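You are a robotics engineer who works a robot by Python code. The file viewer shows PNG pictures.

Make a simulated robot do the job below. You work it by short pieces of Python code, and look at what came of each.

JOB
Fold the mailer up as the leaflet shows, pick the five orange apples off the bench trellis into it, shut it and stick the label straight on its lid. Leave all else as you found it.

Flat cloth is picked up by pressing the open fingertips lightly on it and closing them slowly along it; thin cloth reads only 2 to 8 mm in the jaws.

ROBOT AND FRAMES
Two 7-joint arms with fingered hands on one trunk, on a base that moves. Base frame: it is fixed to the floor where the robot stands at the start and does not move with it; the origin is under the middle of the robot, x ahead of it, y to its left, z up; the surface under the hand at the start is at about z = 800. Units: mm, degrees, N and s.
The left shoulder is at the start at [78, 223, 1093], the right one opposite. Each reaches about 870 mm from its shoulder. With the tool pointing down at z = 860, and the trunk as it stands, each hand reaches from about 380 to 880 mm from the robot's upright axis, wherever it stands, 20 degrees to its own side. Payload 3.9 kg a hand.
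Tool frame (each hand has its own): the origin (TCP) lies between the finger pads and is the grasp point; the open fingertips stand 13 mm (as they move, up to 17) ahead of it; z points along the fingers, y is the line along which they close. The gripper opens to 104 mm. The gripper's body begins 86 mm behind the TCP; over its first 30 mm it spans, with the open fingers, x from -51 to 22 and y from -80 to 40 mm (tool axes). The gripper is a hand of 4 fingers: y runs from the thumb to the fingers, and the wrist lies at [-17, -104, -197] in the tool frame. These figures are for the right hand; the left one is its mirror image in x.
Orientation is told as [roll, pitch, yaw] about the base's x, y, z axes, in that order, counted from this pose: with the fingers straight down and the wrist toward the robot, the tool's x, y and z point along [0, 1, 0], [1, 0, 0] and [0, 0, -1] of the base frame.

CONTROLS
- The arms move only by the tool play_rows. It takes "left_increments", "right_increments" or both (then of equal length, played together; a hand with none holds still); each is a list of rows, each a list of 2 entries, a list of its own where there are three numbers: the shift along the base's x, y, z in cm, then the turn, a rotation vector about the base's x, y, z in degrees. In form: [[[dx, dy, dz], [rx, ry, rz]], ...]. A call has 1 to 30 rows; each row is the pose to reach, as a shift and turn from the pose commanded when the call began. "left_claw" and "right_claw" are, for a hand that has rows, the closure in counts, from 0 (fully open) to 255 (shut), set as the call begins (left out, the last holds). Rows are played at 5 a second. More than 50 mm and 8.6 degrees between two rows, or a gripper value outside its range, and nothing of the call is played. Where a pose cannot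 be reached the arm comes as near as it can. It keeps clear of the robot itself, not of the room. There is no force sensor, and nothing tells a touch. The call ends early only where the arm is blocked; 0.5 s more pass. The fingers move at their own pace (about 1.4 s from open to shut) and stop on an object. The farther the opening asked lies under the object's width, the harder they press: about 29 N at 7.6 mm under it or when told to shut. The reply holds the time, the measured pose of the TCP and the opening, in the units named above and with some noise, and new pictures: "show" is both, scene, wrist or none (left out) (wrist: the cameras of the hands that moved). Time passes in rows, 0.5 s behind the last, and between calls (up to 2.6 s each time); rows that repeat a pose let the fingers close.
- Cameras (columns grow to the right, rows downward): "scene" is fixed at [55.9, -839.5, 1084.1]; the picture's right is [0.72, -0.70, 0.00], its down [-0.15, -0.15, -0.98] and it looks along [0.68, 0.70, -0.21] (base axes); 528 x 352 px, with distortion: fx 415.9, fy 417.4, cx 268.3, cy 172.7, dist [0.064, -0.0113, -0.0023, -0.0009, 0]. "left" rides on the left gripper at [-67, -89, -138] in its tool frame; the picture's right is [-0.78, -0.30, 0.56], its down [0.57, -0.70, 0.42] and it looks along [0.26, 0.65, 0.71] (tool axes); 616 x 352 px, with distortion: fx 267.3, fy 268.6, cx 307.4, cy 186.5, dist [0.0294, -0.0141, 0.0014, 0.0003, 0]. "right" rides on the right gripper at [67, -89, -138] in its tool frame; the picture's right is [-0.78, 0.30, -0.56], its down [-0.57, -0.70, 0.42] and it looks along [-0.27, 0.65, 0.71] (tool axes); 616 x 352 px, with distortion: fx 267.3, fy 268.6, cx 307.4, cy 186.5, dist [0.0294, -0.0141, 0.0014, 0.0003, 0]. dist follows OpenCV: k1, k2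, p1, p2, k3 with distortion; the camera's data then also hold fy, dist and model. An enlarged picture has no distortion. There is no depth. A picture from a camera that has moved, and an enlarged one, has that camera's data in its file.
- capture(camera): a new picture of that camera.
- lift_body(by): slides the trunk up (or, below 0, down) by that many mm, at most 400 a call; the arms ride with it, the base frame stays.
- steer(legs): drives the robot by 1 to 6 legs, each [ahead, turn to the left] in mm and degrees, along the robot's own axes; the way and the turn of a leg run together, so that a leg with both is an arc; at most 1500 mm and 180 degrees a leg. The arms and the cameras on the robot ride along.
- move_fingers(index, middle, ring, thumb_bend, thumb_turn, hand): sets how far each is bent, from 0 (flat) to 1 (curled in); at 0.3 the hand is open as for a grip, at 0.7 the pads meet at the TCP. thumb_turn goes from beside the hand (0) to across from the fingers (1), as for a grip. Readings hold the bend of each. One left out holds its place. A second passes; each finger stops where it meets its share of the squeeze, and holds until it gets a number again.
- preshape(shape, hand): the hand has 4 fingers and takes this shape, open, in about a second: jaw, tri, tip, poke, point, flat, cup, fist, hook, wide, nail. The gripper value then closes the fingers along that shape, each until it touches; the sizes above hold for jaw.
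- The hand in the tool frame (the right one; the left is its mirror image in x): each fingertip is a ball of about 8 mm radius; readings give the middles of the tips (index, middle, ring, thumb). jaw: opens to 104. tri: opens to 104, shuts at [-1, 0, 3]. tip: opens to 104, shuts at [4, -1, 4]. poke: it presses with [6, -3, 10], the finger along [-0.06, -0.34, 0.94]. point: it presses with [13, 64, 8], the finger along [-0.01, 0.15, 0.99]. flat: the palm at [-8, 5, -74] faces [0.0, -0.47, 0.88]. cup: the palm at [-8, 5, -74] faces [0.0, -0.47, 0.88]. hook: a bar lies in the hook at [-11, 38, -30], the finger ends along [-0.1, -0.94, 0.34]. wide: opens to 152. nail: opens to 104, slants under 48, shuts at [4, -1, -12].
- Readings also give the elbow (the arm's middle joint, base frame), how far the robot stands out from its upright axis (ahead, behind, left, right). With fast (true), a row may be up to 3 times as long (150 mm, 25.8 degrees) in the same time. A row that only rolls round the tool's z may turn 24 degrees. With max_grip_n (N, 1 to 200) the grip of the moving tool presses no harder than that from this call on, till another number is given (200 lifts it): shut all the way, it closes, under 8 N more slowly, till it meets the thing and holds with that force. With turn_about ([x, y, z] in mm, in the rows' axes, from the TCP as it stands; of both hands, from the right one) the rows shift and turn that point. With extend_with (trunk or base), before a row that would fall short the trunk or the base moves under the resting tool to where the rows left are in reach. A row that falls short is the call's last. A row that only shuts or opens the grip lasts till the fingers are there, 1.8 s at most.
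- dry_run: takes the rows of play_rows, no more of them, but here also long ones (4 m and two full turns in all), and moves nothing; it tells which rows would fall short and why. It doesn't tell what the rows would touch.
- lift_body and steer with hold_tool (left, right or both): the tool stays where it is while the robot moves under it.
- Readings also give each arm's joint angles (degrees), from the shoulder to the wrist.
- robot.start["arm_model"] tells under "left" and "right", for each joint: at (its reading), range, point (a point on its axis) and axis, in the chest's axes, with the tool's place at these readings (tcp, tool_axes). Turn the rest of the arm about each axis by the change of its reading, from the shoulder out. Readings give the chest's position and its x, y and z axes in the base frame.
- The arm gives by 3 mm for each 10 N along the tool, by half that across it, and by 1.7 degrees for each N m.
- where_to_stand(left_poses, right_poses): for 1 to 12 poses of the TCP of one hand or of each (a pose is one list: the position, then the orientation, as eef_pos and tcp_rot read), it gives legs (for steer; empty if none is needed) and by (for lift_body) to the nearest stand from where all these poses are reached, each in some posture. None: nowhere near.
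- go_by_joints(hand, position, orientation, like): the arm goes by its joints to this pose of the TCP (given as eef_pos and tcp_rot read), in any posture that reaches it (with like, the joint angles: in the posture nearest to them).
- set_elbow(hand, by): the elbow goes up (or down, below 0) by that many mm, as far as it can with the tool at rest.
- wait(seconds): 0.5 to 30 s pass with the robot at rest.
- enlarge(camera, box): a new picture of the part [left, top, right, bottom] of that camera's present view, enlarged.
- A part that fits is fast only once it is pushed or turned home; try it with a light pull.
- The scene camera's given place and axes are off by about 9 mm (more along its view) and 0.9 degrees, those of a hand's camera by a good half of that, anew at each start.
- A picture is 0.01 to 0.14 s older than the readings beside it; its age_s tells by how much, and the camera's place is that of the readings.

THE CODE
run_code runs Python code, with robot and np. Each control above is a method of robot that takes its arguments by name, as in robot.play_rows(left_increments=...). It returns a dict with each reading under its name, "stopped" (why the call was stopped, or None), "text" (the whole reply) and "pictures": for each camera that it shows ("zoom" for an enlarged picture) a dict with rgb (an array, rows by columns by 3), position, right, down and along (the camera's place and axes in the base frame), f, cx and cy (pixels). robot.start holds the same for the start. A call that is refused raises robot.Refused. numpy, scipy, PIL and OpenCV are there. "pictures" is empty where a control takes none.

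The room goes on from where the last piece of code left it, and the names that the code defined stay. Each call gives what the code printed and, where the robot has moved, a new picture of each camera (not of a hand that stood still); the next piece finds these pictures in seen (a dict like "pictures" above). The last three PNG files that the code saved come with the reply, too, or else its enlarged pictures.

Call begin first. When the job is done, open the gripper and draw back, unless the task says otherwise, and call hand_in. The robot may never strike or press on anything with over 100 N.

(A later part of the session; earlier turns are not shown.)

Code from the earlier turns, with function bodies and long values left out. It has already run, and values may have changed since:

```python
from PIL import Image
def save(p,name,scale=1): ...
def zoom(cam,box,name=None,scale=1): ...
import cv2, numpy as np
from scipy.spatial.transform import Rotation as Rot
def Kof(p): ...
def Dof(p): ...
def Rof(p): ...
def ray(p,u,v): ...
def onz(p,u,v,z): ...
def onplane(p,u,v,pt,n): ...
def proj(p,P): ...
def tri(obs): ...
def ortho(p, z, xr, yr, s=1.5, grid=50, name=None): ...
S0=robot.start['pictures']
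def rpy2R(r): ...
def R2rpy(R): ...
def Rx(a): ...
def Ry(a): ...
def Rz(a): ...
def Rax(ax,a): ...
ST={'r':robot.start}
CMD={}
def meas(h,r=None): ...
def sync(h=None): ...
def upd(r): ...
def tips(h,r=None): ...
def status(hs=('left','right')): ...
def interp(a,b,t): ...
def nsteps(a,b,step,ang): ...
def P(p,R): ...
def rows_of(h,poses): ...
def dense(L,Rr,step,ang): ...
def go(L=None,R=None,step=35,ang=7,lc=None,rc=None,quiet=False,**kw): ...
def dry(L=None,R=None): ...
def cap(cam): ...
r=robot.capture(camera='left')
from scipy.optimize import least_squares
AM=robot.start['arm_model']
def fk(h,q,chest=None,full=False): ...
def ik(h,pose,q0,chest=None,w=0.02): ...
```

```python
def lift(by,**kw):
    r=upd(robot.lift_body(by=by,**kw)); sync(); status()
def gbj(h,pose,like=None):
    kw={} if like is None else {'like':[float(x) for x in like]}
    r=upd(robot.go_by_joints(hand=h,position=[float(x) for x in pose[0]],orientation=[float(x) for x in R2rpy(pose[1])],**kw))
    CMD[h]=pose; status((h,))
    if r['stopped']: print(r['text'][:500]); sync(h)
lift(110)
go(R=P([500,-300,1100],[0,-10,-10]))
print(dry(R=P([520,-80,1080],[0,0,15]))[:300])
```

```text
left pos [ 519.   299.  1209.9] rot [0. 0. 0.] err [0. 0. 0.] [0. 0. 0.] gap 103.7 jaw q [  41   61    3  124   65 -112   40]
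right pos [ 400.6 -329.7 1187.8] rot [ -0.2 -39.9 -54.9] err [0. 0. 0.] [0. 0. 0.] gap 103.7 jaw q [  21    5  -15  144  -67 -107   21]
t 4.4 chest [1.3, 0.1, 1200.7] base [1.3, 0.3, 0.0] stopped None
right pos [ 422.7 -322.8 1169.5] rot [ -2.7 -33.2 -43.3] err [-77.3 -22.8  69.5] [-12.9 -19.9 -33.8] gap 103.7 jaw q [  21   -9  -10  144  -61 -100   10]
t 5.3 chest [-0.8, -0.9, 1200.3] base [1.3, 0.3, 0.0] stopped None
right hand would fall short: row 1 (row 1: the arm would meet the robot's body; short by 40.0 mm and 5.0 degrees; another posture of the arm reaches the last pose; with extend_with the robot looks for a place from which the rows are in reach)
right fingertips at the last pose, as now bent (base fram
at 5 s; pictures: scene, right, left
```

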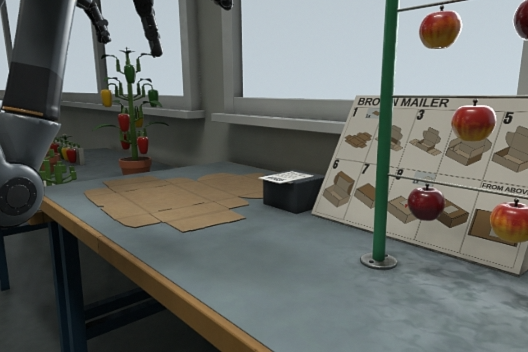

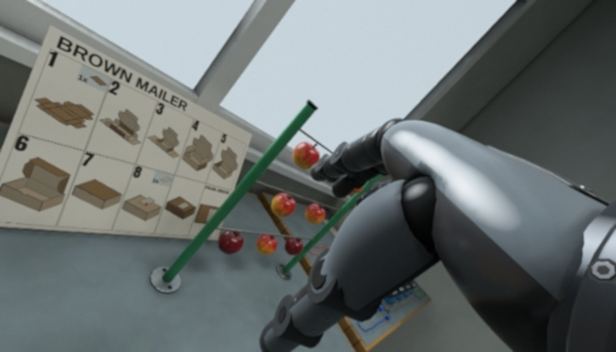

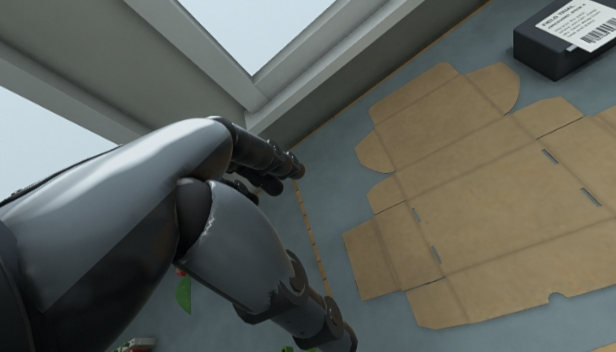

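```python
print(ST['r']['text']); print(ST['r'].keys())
V2=dict(seen)
zoom('right',[150,170,240,250],'a.png',1.8);
```

```text
t: 5.3
left_eef_pos: [518.5, 299.4, 1210.9]
left_tcp_rot: [0.0, 0.0, 0.0]
left_finger_gap: 103.7
left_shape: jaw
left_bend: [0.3, 0.3, 0.3, 0.3, 0.98]
left_fingertips: [[-12.1, 59.6, 2.3], [11.6, 60.3, 3.5], [34.5, 60.1, -0.3], [-0.2, -59.5, 0.8]]
left_joint angles: [40.7, 61.0, 2.9, 124.1, 64.6, -111.7, 40.1]
left_elbow: [243.2, 456.4, 1131.3]
right_eef_pos: [422.7, -322.8, 1169.5]
right_tcp_rot: [-2.7, -33.2, -43.3]
right_finger_gap: 103.7
right_shape: jaw
right_bend: [0.3, 0.3, 0.3, 0.3, 0.98]
right_fingertips: [[12.2, 58.3, 3.2], [-11.4, 59.6, 4.1], [-34.8, 60.0, 0.6], [0.1, -59.9, 1.1]]
right_joint angles: [21.1, -8.7, -9.9, 143.8, -61.4, -99.6, 9.7]
right_elbow: [199.8, -162.6, 943.0]
right hand out of reach, approached as far as the arm can: row 2 (row 2: the arm would meet the robot's body; short by 3.0 mm and 1.0 degrees)
right joints allow a turn about the tool's z of: [0.0, 0.0]
trunk travel left (down, up): [-654.0, 286.0]
robot x, y, heading: [1.3, 0.3, 0.0]
stands out: [597.0, 235.0, 535.0, 393.0]
chest position: [-0.8, -0.9, 1200.3]
chest axes: [[1.0, 0.0, -0.0002], [0.0, 1.0, 0.0004], [0.0002, -0.0004, 1.0]]
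dict_keys(['stopped', 'text', 't', 'left_eef_pos', 'left_tcp_rot', 'left_finger_gap', 'left_shape', 'left_bend', 'left_fingertips', 'left_joint angles', 'left_elbow', 'right_eef_pos', 'right_tcp_rot', 'right_finger_gap', 'right_shape', 'right_bend', 'right_fingertips', 'right_joint angles', 'right_elbow', 'right hand out of reach, approached as far as the arm can', "right joints allow a turn about the tool's z of", 'trunk travel left (down, up)', 'robot x, y, heading', 'stands out', 'chest position', 'chest axes', 'pictures'])
at 5 s; pictures: a.png
```

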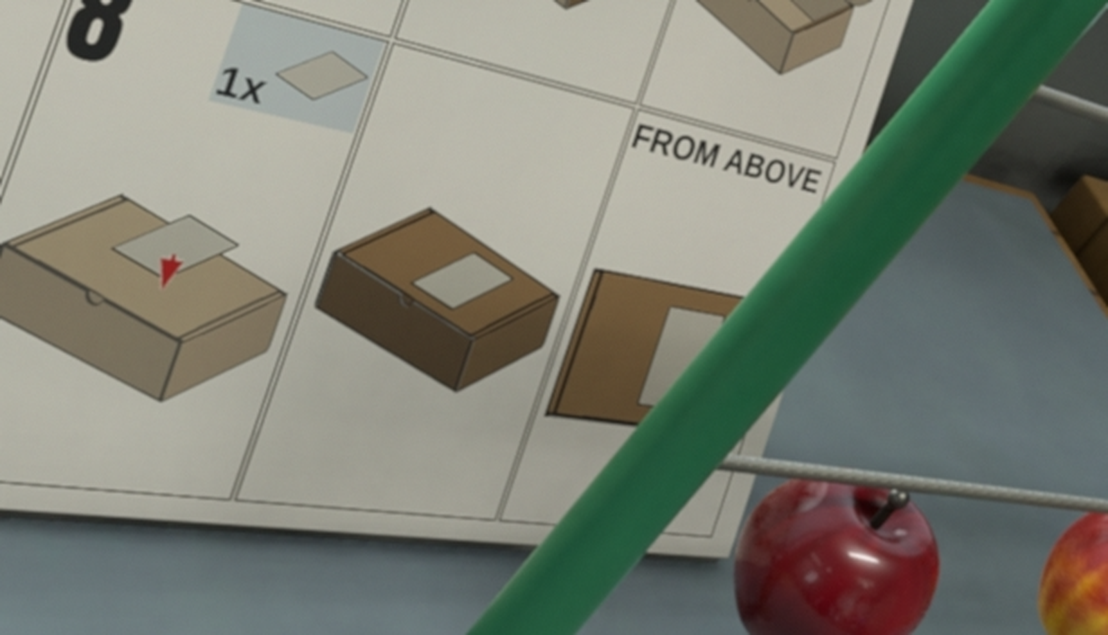

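```python
STD=set(robot.start.keys())
def extra(r): return {k:v for k,v in r.items() if k not in STD}
def go(L=None,R=None,step=35,ang=7,lc=None,rc=None,quiet=False,**kw):
    out=dense(L,R,step,ang)
    N=len(next(iter(out.values())))
    for s in range(0,N,30):
        a={h+'_increments':rows_of(h,out[h][s:s+30]) for h in out}
        if s==0:
            if lc is not None:a['left_claw']=int(lc)
            if rc is not None:a['right_claw']=int(rc)
        r=upd(robot.play_rows(**a,**kw))
        for h in out: CMD[h]=out[h][s:s+30][-1]
        ex=extra(r)
        if ex: print('EXTRA',ex)
        bad=r['stopped'] is not None or any('out of reach' in k or 'block' in k for k in ex)
        if bad:
            print('STOPPED',r['stopped'])
            status(tuple(out))
            for h in out: sync(h)
            raise RuntimeError('move ended short')
    if not quiet: status(tuple(out))
    return True
def elbow(h,by):
    r=upd(robot.set_elbow(hand=h,by=by)); print(extra(r),r[h+'_elbow'],r[h+'_joint angles'])
sync()
elbow('right',120)
print(dry(R=P([520,-80,1080],[0,0,15]))[:300])
```

```text
{'right hand out of reach, approached as far as the arm can': 'row 1'} [198.4, -164.8, 944.9] [21.0, -8.6, -9.9, 143.8, -61.4, -99.5, 9.8]
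right hand would fall short: row 1 (row 1: the arm would meet the robot's body; short by 105.0 mm and 26.0 degrees; another posture of the arm reaches the last pose; with extend_with the robot looks for a place from which the rows are in reach)
right fingertips at the last pose, as now bent (base fr
at 6 s; pictures: scene
```

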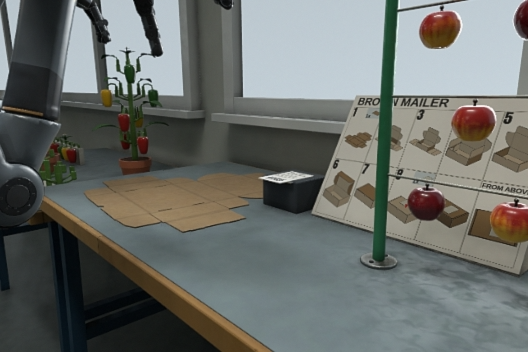

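```python
tp=P([540,-200,1100],[0,0,0])
q,e,ea=ik('right',tp,[35,45,5,120,50,-100,30]);print(q,e,ea,fk('right',q,None,True)[2])
gbj('right',tp,q)
```

```text
[  35.7   42.1  -14.1  128.5   39.  -109.5   44.7] 0.002582105332627579 0.0005993808289429268 [[  69.  -154.  1200.5]
 [  81.1 -222.4 1204.1]
 [ 126.9 -276.2 1153.8]
 [ 259.2 -391.2 1048.3]
 [ 323.6 -326.7 1115.2]
 [ 435.5 -216.8 1296.5]
 [ 468.6 -216.8 1252.6]]
right pos [ 540.2 -199.7 1099.6] rot [-0.1 -0.1  0.3] err [ 0.2  0.3 -0.4] [-0.1 -0.1  0.3] gap 103.7 jaw q [ 40  64 -23 131  54 -95  57]
t 8.6 chest [-0.8, -0.4, 1199.9] base [1.3, 0.3, 0.0] stopped None
at 9 s; pictures: scene, right
```

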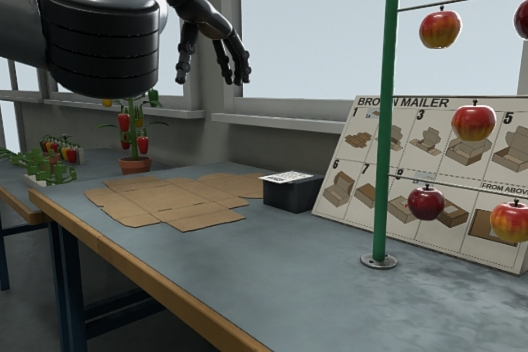

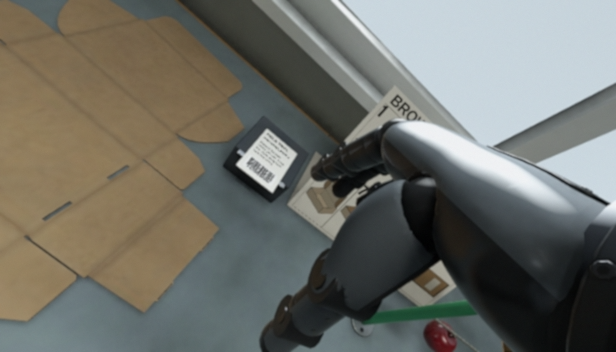

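```python
def cap(cam):
    r=robot.capture(camera=cam)
    p=dict(r['pictures'][cam]); p['cam']=cam; return p
VIEWS=[]
for k in ['left','right']:
    p=dict(S0[k]);p['cam']=k;VIEWS.append(p)
    VIEWS.append(cap(k))
for Lp,Rp in [(P([540,300,1080],[0,0,-15]),P([520,-80,1080],[0,0,15])),
              (P([560,330,1030],[0,10,-45]),P([540,-110,1030],[0,10,45])),
              (P([600,280,1060],[0,20,0]),P([580,-60,1060],[0,20,0])),
              (P([620,250,930],[0,0,-20]),P([600,-20,930],[0,0,20]))]:
    t=dry(L=Lp,R=Rp)
    if 'fall short' in t: print(t[:300]); continue
    go(L=Lp,R=Rp); 
    VIEWS+= [cap('left'),cap('right')]
ims=[v['rgb'] for v in VIEWS[4:]]
Image.fromarray(np.vstack([np.hstack(ims[i:i+2]) for i in range(0,len(ims),2)])).save('a.png')
```

```text
EXTRA {"left joints allow a turn about the tool's z of": [190.0, -140.0], "right joints allow a turn about the tool's z of": [150.0, -220.0]}
left pos [ 540.9  299.5 1080.8] rot [  0.1   0.  -14.8] err [ 0.9 -0.5  0.8] [ 0.1 -0.   0.2] gap 103.7 jaw q [ 20  62   0 125  63 -88  24]
right pos [ 521.   -79.  1081.2] rot [-0.1 -0.4 14.9] err [1.  1.  1.2] [ 0.  -0.4 -0.1] gap 103.7 jaw q [ 50  51 -37 132  50 -94  57]
t 10.5 chest [-0.9, -0.7, 1200.4] base [1.3, 0.3, 0.0] stopped None
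EXTRA {"left joints allow a turn about the tool's z of": [150.0, -180.0], "right joints allow a turn about the tool's z of": [180.0, -180.0]}
left pos [ 560.1  328.8 1030. ] rot [  0.   10.  -44.9] err [ 0.1 -1.2  0. ] [-0.   0.   0.1] gap 103.7 jaw q [ 29  61  -7 106  79 -91 -14]
right pos [ 541.4 -111.1 1030.1] rot [ 0.2 10.  45.1] err [ 1.4 -1.1  0.1] [0.1 0.1 0.1] gap 103.7 jaw q [ 48  53 -35 118  70 -86  17]
t 12.7 chest [-1.0, -0.4, 1200.4] base [1.3, 0.3, 0.0] stopped None
EXTRA {"left joints allow a turn about the tool's z of": [90.0, -120.0], "right joints allow a turn about the tool's z of": [100.0, -120.0]}
left pos [ 600.8  279.  1058.8] rot [-0.1 19.9  0.1] err [ 0.8 -1.  -1.2] [-0.1 -0.1  0.1] gap 103.7 jaw q [  48   54  -23   99   61 -103   36]
right pos [ 580.5  -59.9 1061.5] rot [ 0.1 20.2 -0.1] err [0.5 0.1 1.5] [ 0.1  0.2 -0.1] gap 103.7 jaw q [  66   40  -45  102   63 -104   63]
t 14.7 chest [-0.4, -1.2, 1201.6] base [1.3, 0.3, 0.0] stopped None
EXTRA {"left joints allow a turn about the tool's z of": [130.0, -90.0], "right joints allow a turn about the tool's z of": [70.0, -140.0]}
left pos [622.2 249.8 928.9] rot [  0.1  -0.1 -20.1] err [ 2.2 -0.2 -1.1] [ 0.1 -0.1 -0.1] gap 103.7 jaw q [ 26  52 -24 107  49 -68  18]
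right pos [599.7 -20.1 930.1] rot [-0.2  0.1 20.1] err [-0.3 -0.1  0.1] [-0.2  0.   0.1] gap 103.7 jaw q [ 51  41 -58 107  36 -71  52]
t 16.7 chest [0.6, 0.2, 1199.7] base [1.3, 0.3, 0.0] stopped None
at 17 s; pictures: scene, right, left, a.png
```

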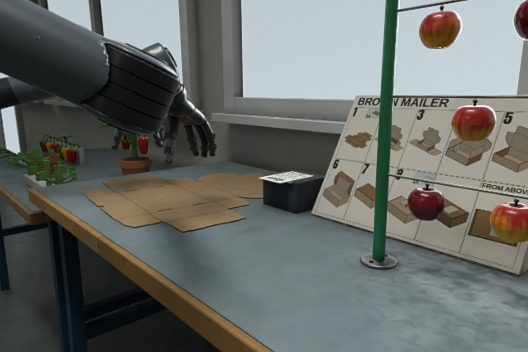

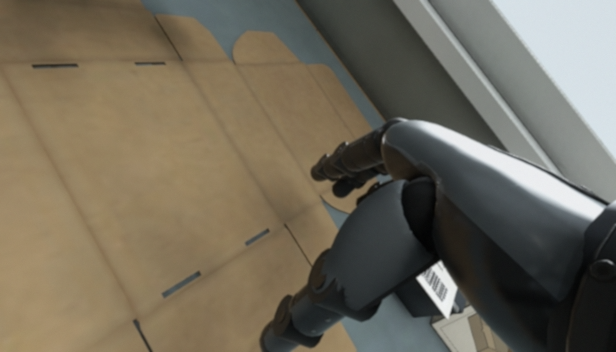

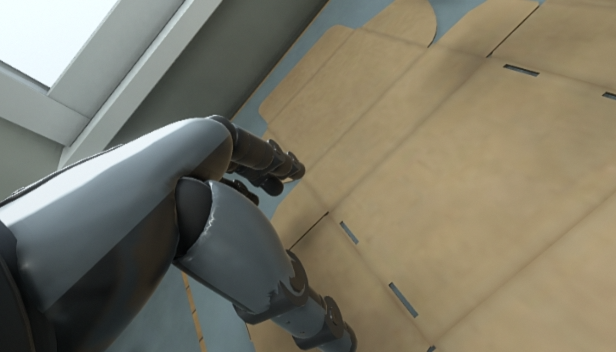

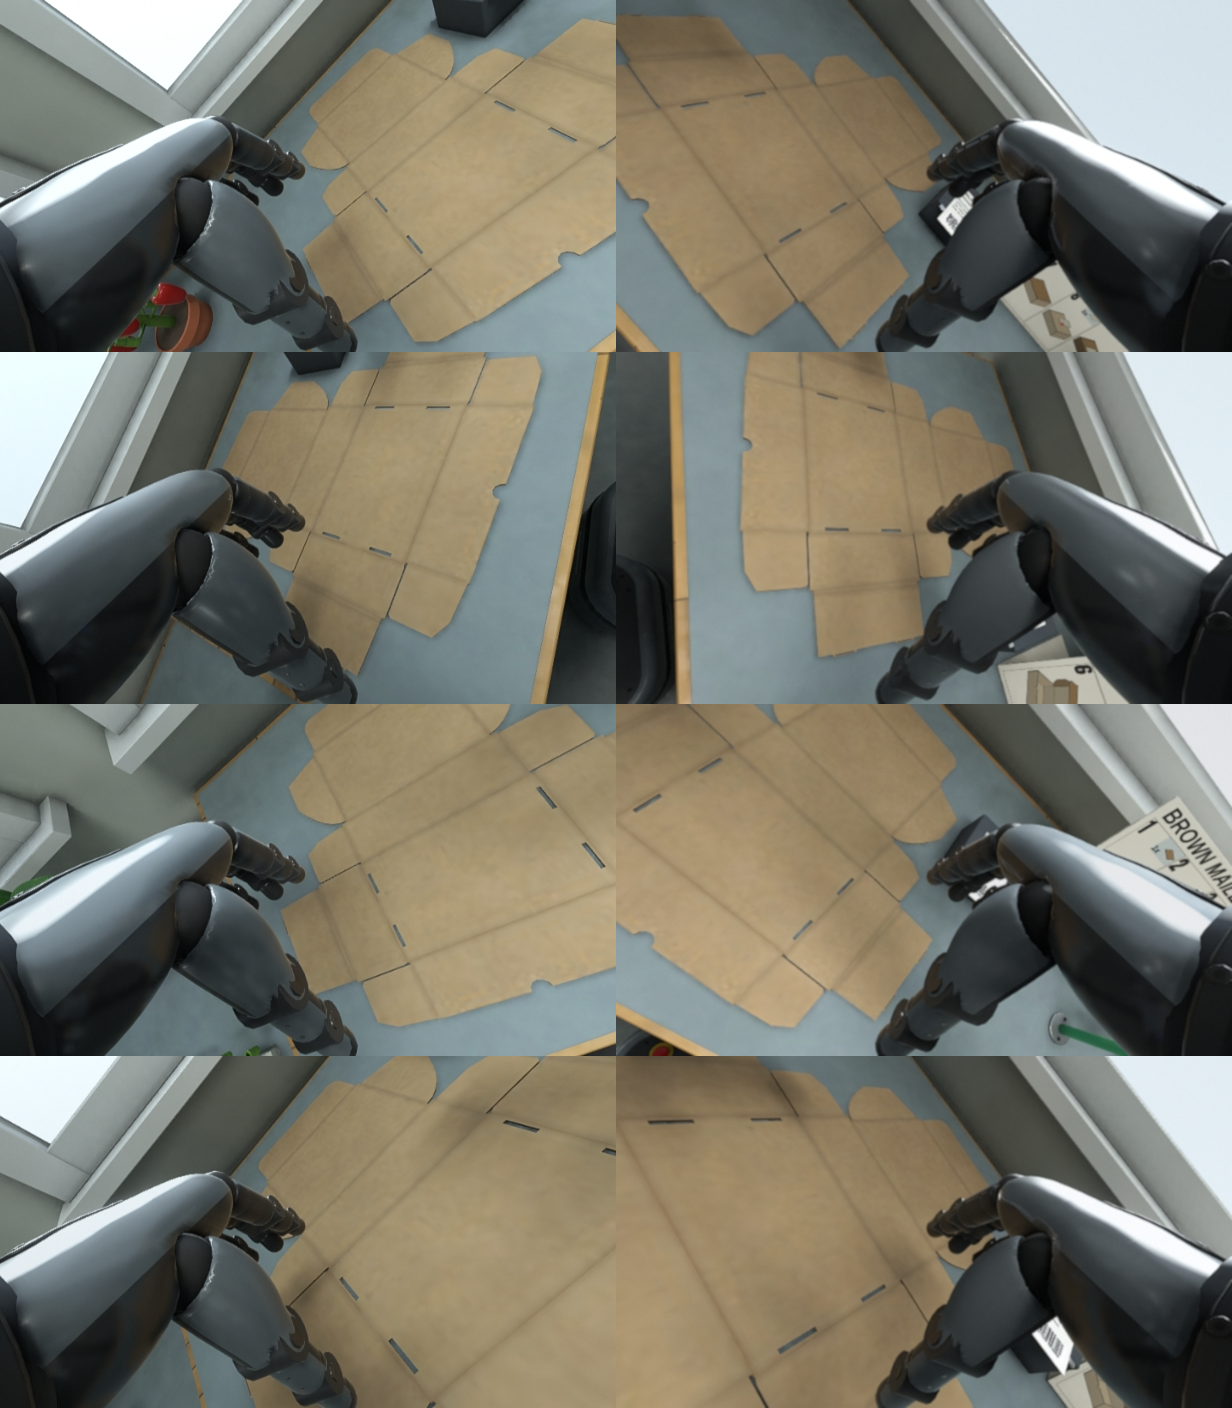

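```python
FE=np.array([(681,236),(594,249),(645,-1),(560,12),(468,147),(500,335),(446,-48),(502,-152),(650,-173),(586,420),(737,398),(800,216),(760,-18),(940,263),(875,-104),(722,235),(555,259),(683,-12),(519,8),(566,338),(508,-68),(735,310),(670,-90),(952,190),(915,-38)],float)
def patch(p,c,half,z=803,s=2):
    im=ortho(p,z,(c[0]-half,c[0]+half+0.01),(c[1]-half,c[1]+half+0.01),s,0).astype(np.float32)
    return im
def feat(im):
    return cv2.GaussianBlur((im[...,0]-im[...,2])/(im.sum(-1)+30)*300,(0,0),1.5)
sc=dict(S0['scene']);sc['cam']='scene'
ALL=VIEWS
def valid(im): return (im.sum(-1)>120).mean()>0.93 and (im.sum(-1)>0).all()
OBS=[]
for j,c in enumerate(FE):
    ref=None
    for i in [8,4,6,9,5,7,0,1]:
        t=patch(ALL[i],c,20)
        if valid(t) and feat(t).max()>25: ref=feat(t);break
    if ref is None: print('no ref',j);continue
    n=0
    for i,v in enumerate(ALL):
        im=patch(v,c,34)
        m=cv2.matchTemplate(feat(im),ref,cv2.TM_CCOEFF_NORMED)
        _,mx,_,(u,w)=cv2.minMaxLoc(m)
        if mx<0.9 or u in (0,m.shape[1]-1) or w in (0,m.shape[0]-1): continue
        if not valid(im[w:w+ref.shape[0],u:u+ref.shape[1]]): continue
        du=0.5*(m[w,u-1]-m[w,u+1])/(m[w,u-1]-2*m[w,u]+m[w,u+1]);dw=0.5*(m[w-1,u]-m[w+1,u])/(m[w-1,u]-2*m[w,u]+m[w+1,u])
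        X=[c[0]-(w+dw-28)/2,c[1]-(u+du-28)/2,803]
        OBS.append((i,j,proj(v,X)[0]));n+=1
    print(j,n,end='; ')
def corr(p,x):
    R=Rof(p);q=dict(p)
    q['position']=np.array(p['position'])+R.T@x[:3]
    R2=Rot.from_rotvec(np.radians(x[3:6])).as_matrix()@R
    q['right'],q['down'],q['along']=R2;return q
def resid(x):
    C={'left':x[:6],'right':x[6:12]};z=x[12];F=x[13:13+2*len(FE)].reshape(-1,2);N=x[13+2*len(FE):].reshape(-1,6)
    V=[corr(v,C[v['cam']]+N[i]) for i,v in enumerate(ALL)]
    e=[(proj(V[i],[F[j,0],F[j,1],z])[0]-uv)/0.4 for i,j,uv in OBS]
    sg=np.array([3,3,3,.4,.4,.4])
    return np.r_[np.concatenate(e),x[:6]/sg,x[6:12]/sg,((F-FE)/30).ravel(),(N/np.array([.6,.6,.6,.1,.1,.1])).ravel()]
x0=np.r_[np.zeros(12),803,FE.ravel(),np.zeros(6*len(ALL))]
s=least_squares(resid,x0,loss='soft_l1')
np.set_printoptions(precision=2)
print();print(s.x[:6],s.x[6:12],s.x[12],np.sqrt(np.mean(resid(s.x)[:2*len(OBS)]**2))*0.4)
np.set_printoptions(precision=1)
CAL={'left':s.x[:6].copy(),'right':s.x[6:12].copy(),'scene':np.zeros(6)};ZB=s.x[12];FE2=s.x[13:13+2*len(FE)].reshape(-1,2)
NV=s.x[13+2*len(FE):].reshape(-1,6)
print(FE2)
```

```text
0 10; 1 10; 2 12; 3 9; 4 6; 5 4; 6 3; 7 4; 8 5; 9 2; 10 3; 11 9; 12 11; 13 7; 14 6; 15 1; 16 6; 17 1; 18 1; 19 5; 20 5; 21 8; 22 8; 23 9; 24 8; 
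[-0.79 -0.28  1.05  0.38 -0.56 -0.04] [ 0.79  1.12 -2.59 -0.23  0.45 -0.13] 801.285367575889 0.25913757808968
[[ 676.7  234.2]
 [ 590.4  247. ]
 [ 641.2   -3.2]
 [ 556.2   11.8]
 [ 464.   144.6]
 [ 496.   333.2]
 [ 444.4  -45.8]
 [ 500.5 -150.5]
 [ 645.8 -172.3]
 [ 580.3  412.8]
 [ 732.5  395.1]
 [ 795.3  214.3]
 [ 756.6  -20.4]
 [ 933.5  261.1]
 [ 867.3 -101.1]
 [ 717.9  233.1]
 [ 551.4  257.1]
 [ 679.7  -14.4]
 [ 516.2   10.2]
 [ 562.   336.2]
 [ 506.6  -65.9]
 [ 730.6  308. ]
 [ 665.8  -89.6]
 [ 945.   188.9]
 [ 907.1  -35.4]]
at 17 s; pictures: none, as the robot has not moved
```

```python
def cap(cam):
    r=robot.capture(camera=cam)
    p=dict(r['pictures'][cam]); p['cam']=cam; return corr(p,CAL[cam])
def zoom(cam,box,name=None,scale=1):
    r=robot.enlarge(camera=cam,box=[int(b) for b in box])
    p=dict(r['pictures']['zoom']);p['cam']=cam
    if name: save(p,name,scale)
    return corr(p,CAL[cam])
def SEEN(cam):
    p=dict(seen[cam]);p['cam']=cam;return corr(p,CAL[cam])
def ortho2(p,org,eu,ev,ur,vr,s=1.5):
    # picture: up=+u, left=+v
    H=int((ur[1]-ur[0])*s);W=int((vr[1]-vr[0])*s)
    a,b=np.mgrid[0:H,0:W]
    Pn=np.array(org)+(ur[1]-a/s)[...,None]*np.array(eu)+(vr[1]-b/s)[...,None]*np.array(ev)
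    uv=proj(p,Pn.reshape(-1,3)).reshape(H,W,2).astype(np.float32)
    return cv2.remap(np.ascontiguousarray(p['rgb']),uv[...,0],uv[...,1],cv2.INTER_CUBIC)
def grid(im,ur,vr,s,g=20,al=0.25):
    im=np.ascontiguousarray(im);ov=im.copy();H,W=im.shape[:2]
    for x in range(int(np.ceil(ur[0]/g))*g,int(ur[1])+1,g):
        v=int(round((ur[1]-x)*s));cv2.line(ov,(0,v),(W,v),(0,255,255),1)
    for y in range(int(np.ceil(vr[0]/g))*g,int(vr[1])+1,g):
        u=int(round((vr[1]-y)*s));cv2.line(ov,(u,0),(u,H),(0,255,255),1)
    im=cv2.addWeighted(im,1-al,ov,al,0)
    k=1 if g*s>=36 else 2
    for x in range(int(np.ceil(ur[0]/g))*g,int(ur[1])+1,g):
        cv2.putText(im,str(x),(2,int(round((ur[1]-x)*s))+4),0,0.38,(255,255,0),1)
    for y in range(int(np.ceil(vr[0]/g/k))*g*k,int(vr[1])+1,g*k):
        cv2.putText(im,str(y),(int(round((vr[1]-y)*s))-12,12),0,0.38,(255,255,0),1)
    return im
VC=[corr(v,CAL[v['cam']]+NV[i]) for i,v in enumerate(ALL)]
B={'o':np.array([616,122.5,801.3]),'a':-8.4}
def BR(): return Rz(B['a'])
def bw(u,v,w=0): return B['o']+BR()@np.array([u,v,w],float)
def wb(p): return (np.array(p)-B['o'])@BR()
ur=(-180,400);vr=(-310,310);s=2
st=np.array([ortho2(v,B['o'],BR()[:,0],BR()[:,1],ur,vr,s) for v in VC[:10]]).astype(float)
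st[st.sum(-1)<200]=np.nan
import warnings;warnings.filterwarnings('ignore')
m=np.nan_to_num(np.nanmedian(st,0)).astype(np.uint8)
Image.fromarray(grid(m,ur,vr,s)).save('a.png')
```

```text
at 17 s; pictures: a.png
```

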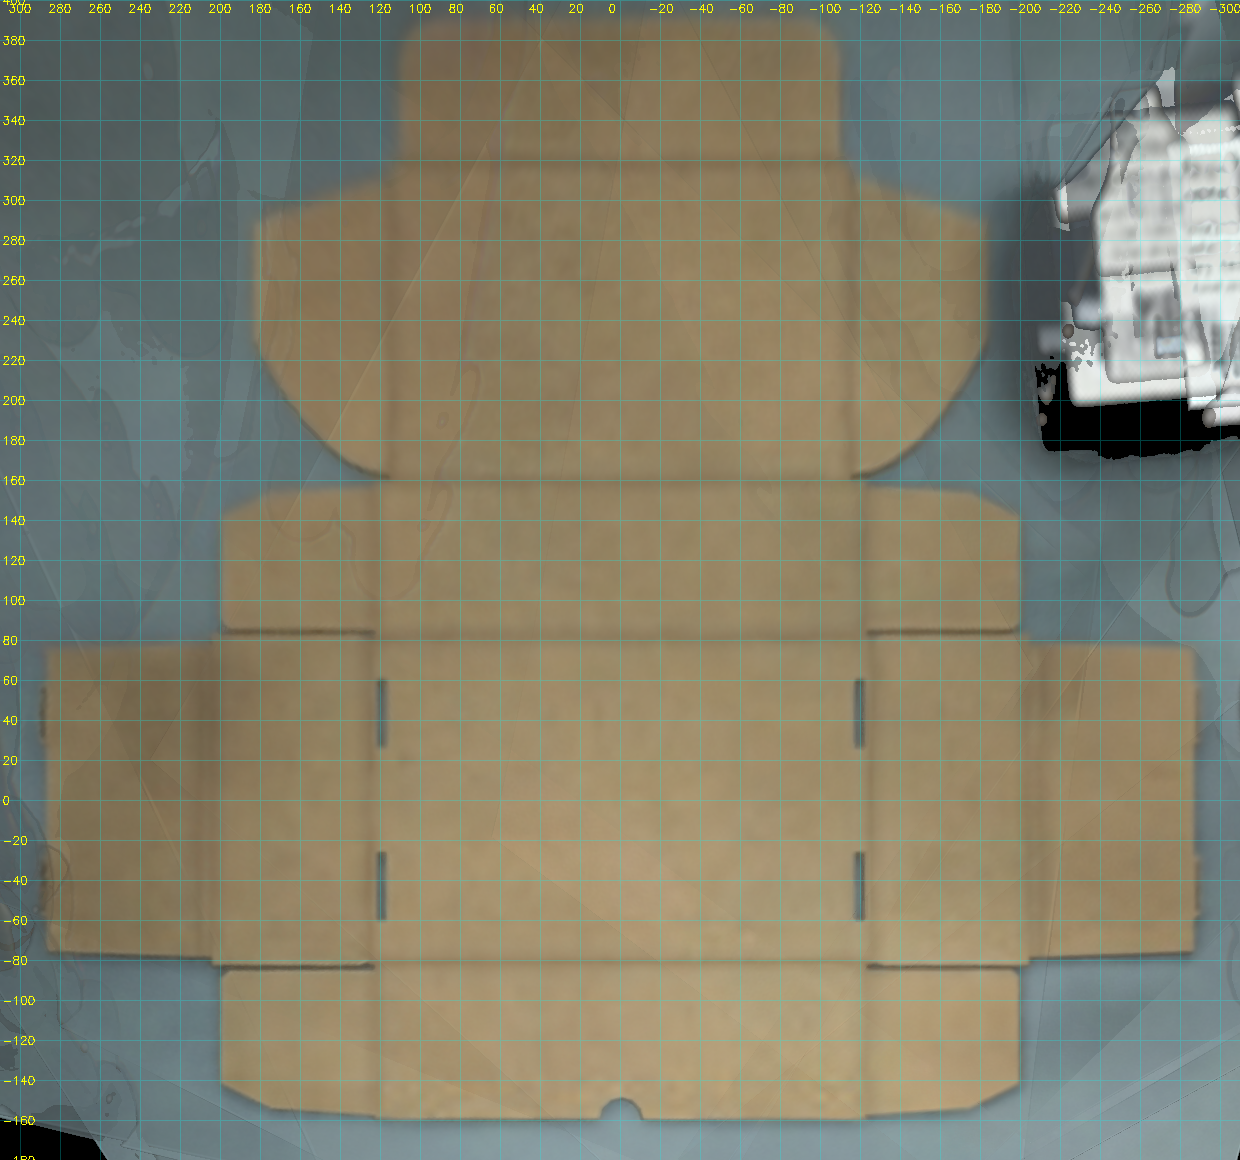

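```python
def shape(h,s):
    r=upd(robot.preshape(shape=s,hand=h)); print(h,s,r[h+'_fingertips'],r[h+'_bend'],r.get(h+'_finger_gap'))
def grip(h,c,n=1,**kw):
    a={h+'_increments':[[[0,0,0],[0,0,0]]]*n,h+'_claw':int(c)}
    r=upd(robot.play_rows(**a,**kw)); print(h,c,r[h+'_fingertips'],r[h+'_bend'],r.get(h+'_finger_gap'),extra(r))
def fing(h,**kw):
    r=upd(robot.move_fingers(hand=h,**kw)); print(h,r[h+'_fingertips'],r[h+'_bend'],extra(r))
zs=[]
go(L=P([560,300,1000],[0,0,-45]),R=P([520,-250,960],[0,0,40]))
for box in [[70,160,170,230],[160,160,270,235]]:
    r=robot.enlarge(camera='scene',box=box);zs.append(dict(r['pictures']['zoom']))
shape('right','nail')
for c in [0,100,140,180,220,255,150]: grip('right',c)
save(zs[0],'a.png',2);save(zs[1],'b.png',2)
```

```text
EXTRA {"left joints allow a turn about the tool's z of": [170.0, -170.0], "right joints allow a turn about the tool's z of": [140.0, -190.0]}
left pos [562.2 299.9 999.4] rot [  0.   -0.2 -44.8] err [ 2.2 -0.1 -0.6] [-0.1 -0.1  0.2] gap 103.7 jaw q [ 20  65  -8 112  81 -74 -14]
right pos [ 522.8 -251.9  958.8] rot [-0.1  0.  39.9] err [ 2.8 -1.9 -1.2] [-0.1 -0.1 -0.1] gap 103.7 jaw q [ 28  90 -36 127  81 -44   7]
t 19.1 chest [-0.3, 0.7, 1201.1] base [1.3, 0.3, 0.0] stopped None
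right nail [[11.6, 57.9, 3.4], [-10.4, -3.5, -44.6], [-29.6, -7.2, -48.3], [0.1, -59.9, 1.1]] [0.32, 0.92, 0.92, 0.3, 0.98] 98.2
right 0 [[11.6, 57.9, 3.4], [-11.5, -4.3, -44.1], [-29.3, -7.5, -52.5], [0.1, -59.9, 1.1]] [0.32, 0.93, 0.95, 0.3, 0.98] 98.2 {"right joints allow a turn about the tool's z of": [140.0, -190.0]}
right 100 [[9.4, 32.0, -0.2], [-11.2, -4.0, -47.4], [-30.2, -7.1, -54.9], [-0.4, -34.2, -0.2]] [0.54, 0.94, 0.96, 0.45, 1.0] 65.2 {"right joints allow a turn about the tool's z of": [140.0, -190.0]}
right 140 [[10.6, 28.3, -12.2], [-11.2, -4.0, -47.4], [-30.2, -7.1, -54.9], [1.3, -31.1, -12.1]] [0.64, 0.93, 0.96, 0.4, 1.0] 46.3 {"right joints allow a turn about the tool's z of": [140.0, -190.0]}
right 180 [[8.5, 20.8, -10.7], [-11.0, -3.8, -45.8], [-29.6, -7.5, -53.5], [0.7, -24.4, -12.7]] [0.71, 0.93, 0.95, 0.5, 1.0] 29.7 {"right joints allow a turn about the tool's z of": [140.0, -190.0]}
right 220 [[8.4, 13.0, -12.7], [-11.2, -3.0, -46.2], [-29.6, -7.5, -53.5], [0.8, -16.4, -13.5]] [0.74, 0.93, 0.95, 0.5, 1.0] 14.1 {"right joints allow a turn about the tool's z of": [140.0, -190.0]}
right 255 [[6.8, 2.1, -11.1], [-10.7, -2.3, -47.4], [-30.1, -7.2, -55.0], [0.7, -6.0, -13.8]] [0.77, 0.93, 0.96, 0.56, 1.0] 0.0 {"right joints allow a turn about the tool's z of": [140.0, -190.0]}
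right 150 [[10.3, 28.0, -11.6], [-11.8, -3.5, -46.3], [-30.2, -7.0, -54.3], [0.4, -31.2, -12.2]] [0.64, 0.93, 0.95, 0.42, 1.0] 42.0 {"right joints allow a turn about the tool's z of": [140.0, -190.0]}
at 28 s; pictures: scene, right, left, a.png, b.png
```

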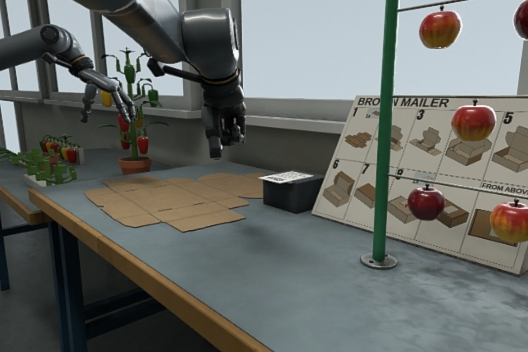

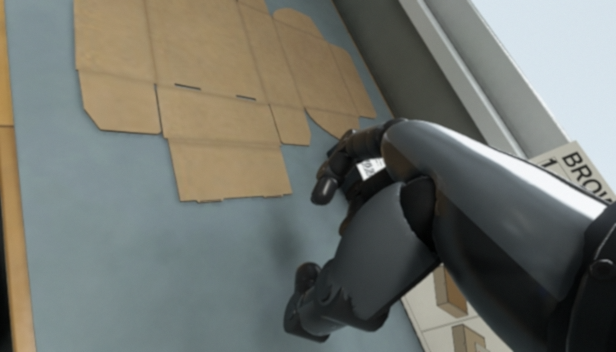

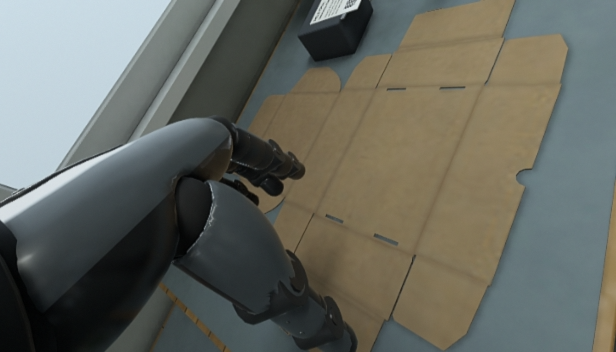

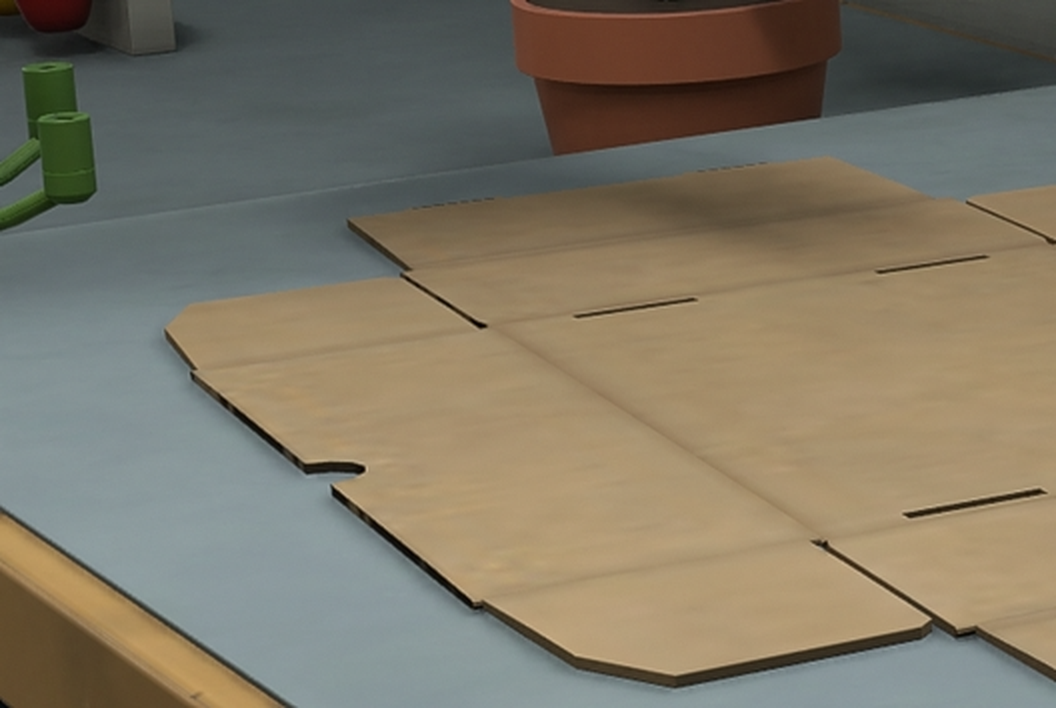

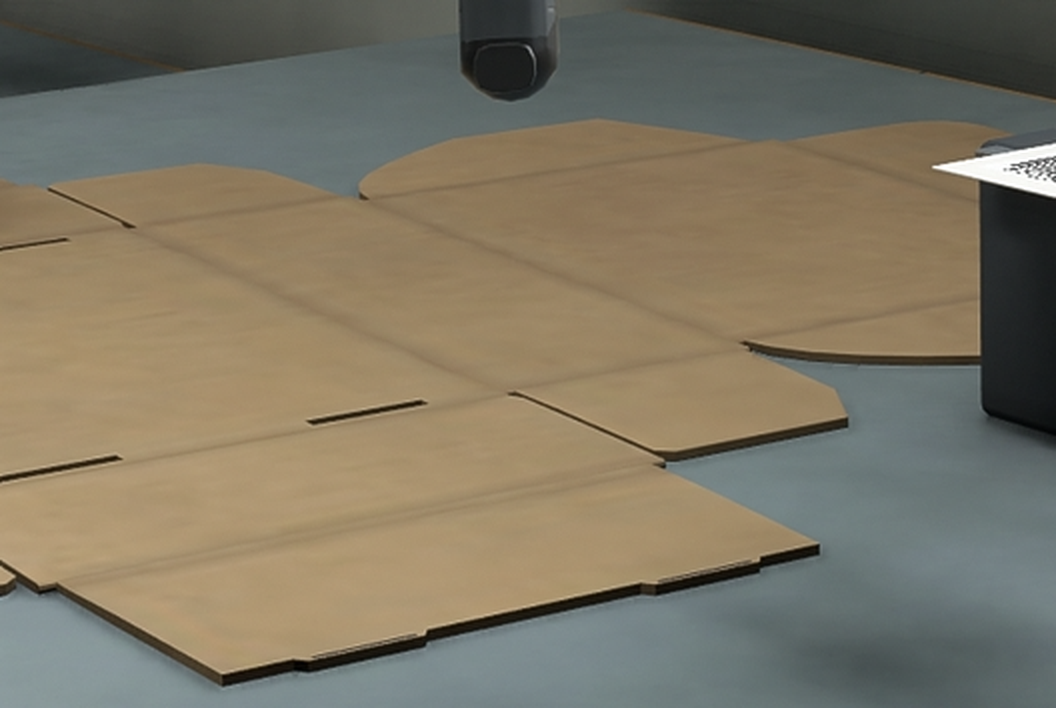

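```python
pts=[(0,-43,119.5,635,307),(0,43,119.5,932,264),(0,-43,-119.5,975,503),(0,-76,287,349,219),(0,76,287,828,157),(0,-159,122,191,373),(0,-159,-122,476,602),(0,-142,-200,674,676),(1,43,-119.5,367,412),(1,-76,-287,222,674),(1,76,-287,819,545),(1,142,-200,848,419),(1,290,183,598,120)]
def corrz(p,x,cam='scene'):
    return corr(p,x)
def rs(x):
    e=[(proj(corr(zs[i],x),bw(u,v))[0]-np.array([a-0.5,b-0.5])/2)/1.0 for i,u,v,a,b in pts]
    return np.r_[np.concatenate(e),x/np.array([7,7,12,.7,.7,.7])]
s=least_squares(rs,np.zeros(6));print(s.x,rs(s.x)[:-6])
print(zs[0]['right'],zs[0]['along'],zs[0]['cx'])
CAL['scene']=s.x.copy()
go(R=P([480,-330,900],[0,0,-40]))
def look(cam,X,half,name=None,scale=2):
    p=cap(cam); X=np.array(X,float)
    uv=proj(p,X)[0]; d=(X-p['position'])@np.array(p['along']); hp=half*p['f']/d
    H,W=p['rgb'].shape[:2]; hw=min(hp,W/2);hh=min(hp*H/W,H/2)
    u=np.clip(uv[0],hw,W-hw);v=np.clip(uv[1],hh,H-hh)
    return zoom(cam,[u-hw,v-hh,u+hw,v+hh],name,scale)
z=look('scene',[480,-330,925],85)
def draw(p,pts=(),lines=(),name=None,scale=2,circ=()):
    im=cv2.resize(np.ascontiguousarray(p['rgb']),None,fx=scale,fy=scale,interpolation=cv2.INTER_CUBIC)
    f=lambda X:(proj(p,X)+0.5)*scale-0.5
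    for L in lines:
        L=np.array(L,float);D=np.concatenate([np.linspace(L[i],L[i+1],8) for i in range(len(L)-1)])
        uv=f(D)
        for a,b in zip(uv[:-1],uv[1:]):
            if a[0]>-5000 and b[0]>-5000: cv2.line(im,tuple(np.round(a*8).astype(int)),tuple(np.round(b*8).astype(int)),(0,255,255),1,cv2.LINE_AA,3)
    for X in pts:
        uv=f(X)[0];cv2.drawMarker(im,tuple(np.round(uv).astype(int)),(255,0,0),cv2.MARKER_CROSS,9,1)
    for X in circ:
        uv=f(X)[0];d=(np.array(X)-p['position'])@np.array(p['along'])
        if d>10: cv2.circle(im,tuple(np.round(uv).astype(int)),int(8*p['f']/d*scale),(255,255,0),1,cv2.LINE_AA)
    if name: Image.fromarray(im).save(name)
    return im
draw(z,[meas('right')[0]],name='a.png',circ=tips('right'));
```

```text
[ 4.3 -0.2  0.9 -0.9 -0.4 -0.4] [ 0.4  0.8 -0.6  0.6  0.6  0.5 -1.8  0.2  0.  -0.1  1.4 -0.8 -0.5 -1.5  0.2  0.4 -0.5  0.7 -0.1  0.8 -0.  -0.4 -0.3 -0.7  1.1 -0.5]
[ 0.7 -0.7  0. ] [ 0.7  0.7 -0.2] 1011.6
EXTRA {"right joints allow a turn about the tool's z of": [70.0, -60.0]}
right pos [ 479.4 -331.   899.6] rot [  0.1  -0.3 -40.3] err [-0.6 -1.  -0.4] [-0.1 -0.3 -0.3] gap 42.2 nail q [ 12  81 -39 134  27 -82 101]
t 30.6 chest [0.6, 1.0, 1203.9] base [1.3, 0.3, 0.0] stopped None
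at 31 s; pictures: scene, right, a.png
```

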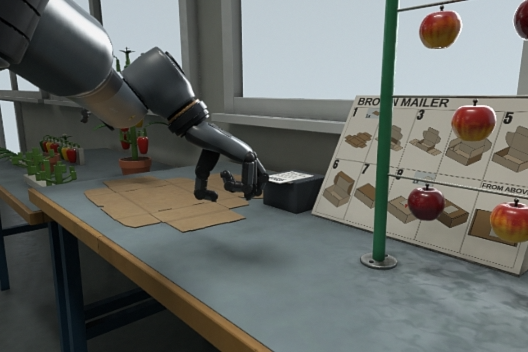

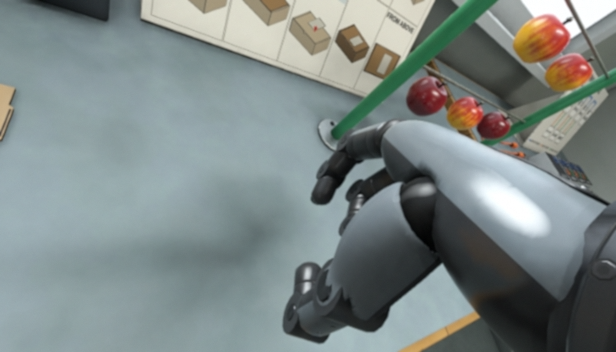

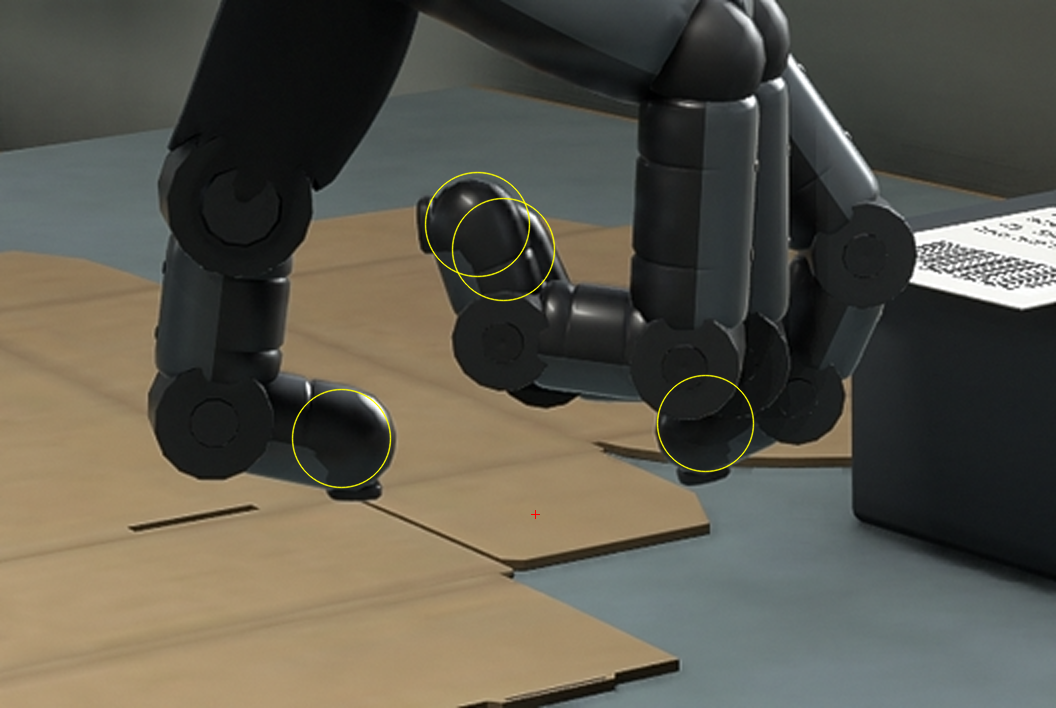

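```python
STD|={"left joints allow a turn about the tool's z of","right joints allow a turn about the tool's z of"}
def avg(h,n=3):
    ps=[];ts=[]
    for i in range(n):
        r=upd(robot.wait(seconds=0.5));ps.append(meas(h)[0]);ts.append(np.array(r[h+'_fingertips']))
    return np.mean(ps,0),np.mean(ts,0)
go(R=P([480,-330,815],[0,0,-40]))
for zc in [805,801,799,797,795,793]:
    go(R=P([480,-330,zc],[0,0,-40]),quiet=True)
    p,t=avg('right');print(zc,p,t[0],t[3],ST['r']['chest position'])
    if p[2]-zc>2.5 or t[3][2]<-15: break
z=look('scene',[480,-330,815],70,'a.png')
```

```text
right pos [ 481.4 -330.5  817.4] rot [  0.   -0.2 -40. ] err [ 1.4 -0.5  2.4] [-0.1 -0.2 -0. ] gap 42.2 nail q [ 11  73 -48 124  15 -76 103]
t 31.6 chest [0.2, 0.8, 1203.5] base [1.3, 0.3, 0.0] stopped None
805 [ 479.9 -328.2  806.4] [ 10.3  28.  -11.6] [  1.  -30.5 -13.3] [0.2, 0.9, 1203.5]
801 [ 481.2 -329.7  800.1] [ 10.3  28.  -11.6] [  1.  -30.5 -13.3] [0.2, 0.9, 1203.5]
799 [ 480.7 -329.7  800.5] [ 10.3  28.  -11.6] [  1.  -30.5 -13.3] [0.2, 0.9, 1203.5]
797 [ 480.9 -329.7  797. ] [ 10.3  28.  -11.6] [  1.  -30.5 -13.3] [0.2, 0.9, 1203.5]
795 [ 480.1 -329.2  795.7] [ 10.3  28.  -12.1] [  1.  -30.5 -13.3] [-0.0, 1.1, 1203.5]
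793 [ 480.5 -329.3  796. ] [ 10.3  28.1 -12.6] [  1.  -30.5 -13.3] [-1.9, -0.4, 1203.5]
at 44 s; pictures: scene, right, a.png
```

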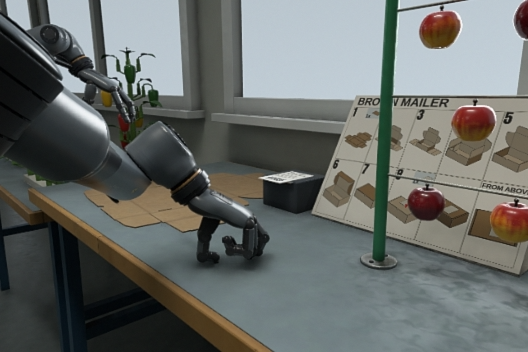

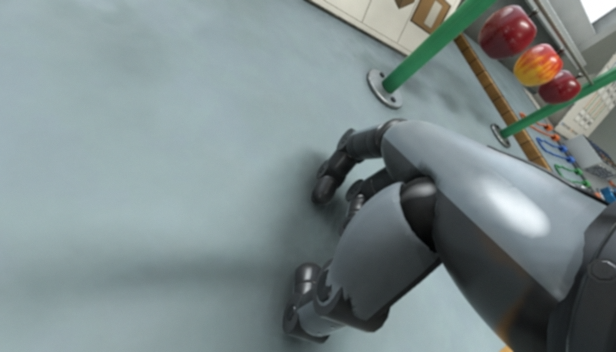

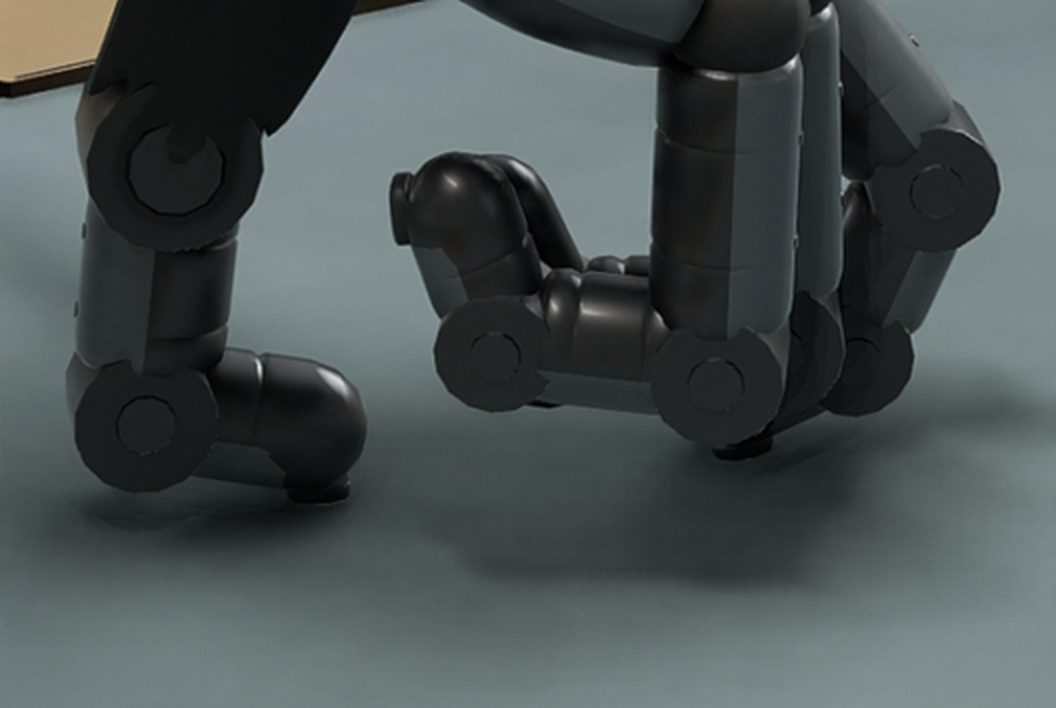

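```python
ZT=799.0
go(R=P([480,-330,880],[0,0,-40]))
fing('right',index=0.1,middle=0.1,ring=0.1)
fing('right',index=0.0,middle=0.0,ring=0.0)
z=look('scene',[500,-345,915],120);draw(z,[meas('right')[0]],name='a.png',circ=tips('right'))
shape('left','poke')
```

```text
right pos [ 479.6 -328.6  879.1] rot [  0.2  -0.3 -40.2] err [-0.4  1.4 -0.9] [-0.  -0.4 -0.2] gap 42.8 nail q [ 12  79 -42 132  24 -81 102]
t 44.8 chest [-1.6, -0.5, 1203.7] base [1.3, 0.3, 0.0] stopped None
right [[12.5, 54.5, -6.0], [-12.3, 13.7, -17.6], [-30.9, 6.9, -24.8], [-0.1, -30.4, -13.2]] [0.37, 0.75, 0.77, 0.42, 1.0] {}
right [[14.8, 85.6, -17.9], [-11.5, 56.4, -2.3], [-33.7, 44.7, -7.7], [-0.1, -30.4, -13.2]] [0.1, 0.35, 0.43, 0.42, 1.0] {}
left poke [[-6.6, -4.2, 1.4], [11.7, -2.2, -40.8], [29.9, -6.8, -49.9], [-16.8, 1.3, -34.2]] [0.72, 0.9, 0.92, 1.0, 0.85] 0.0
at 49 s; pictures: scene, right, left, a.png
```

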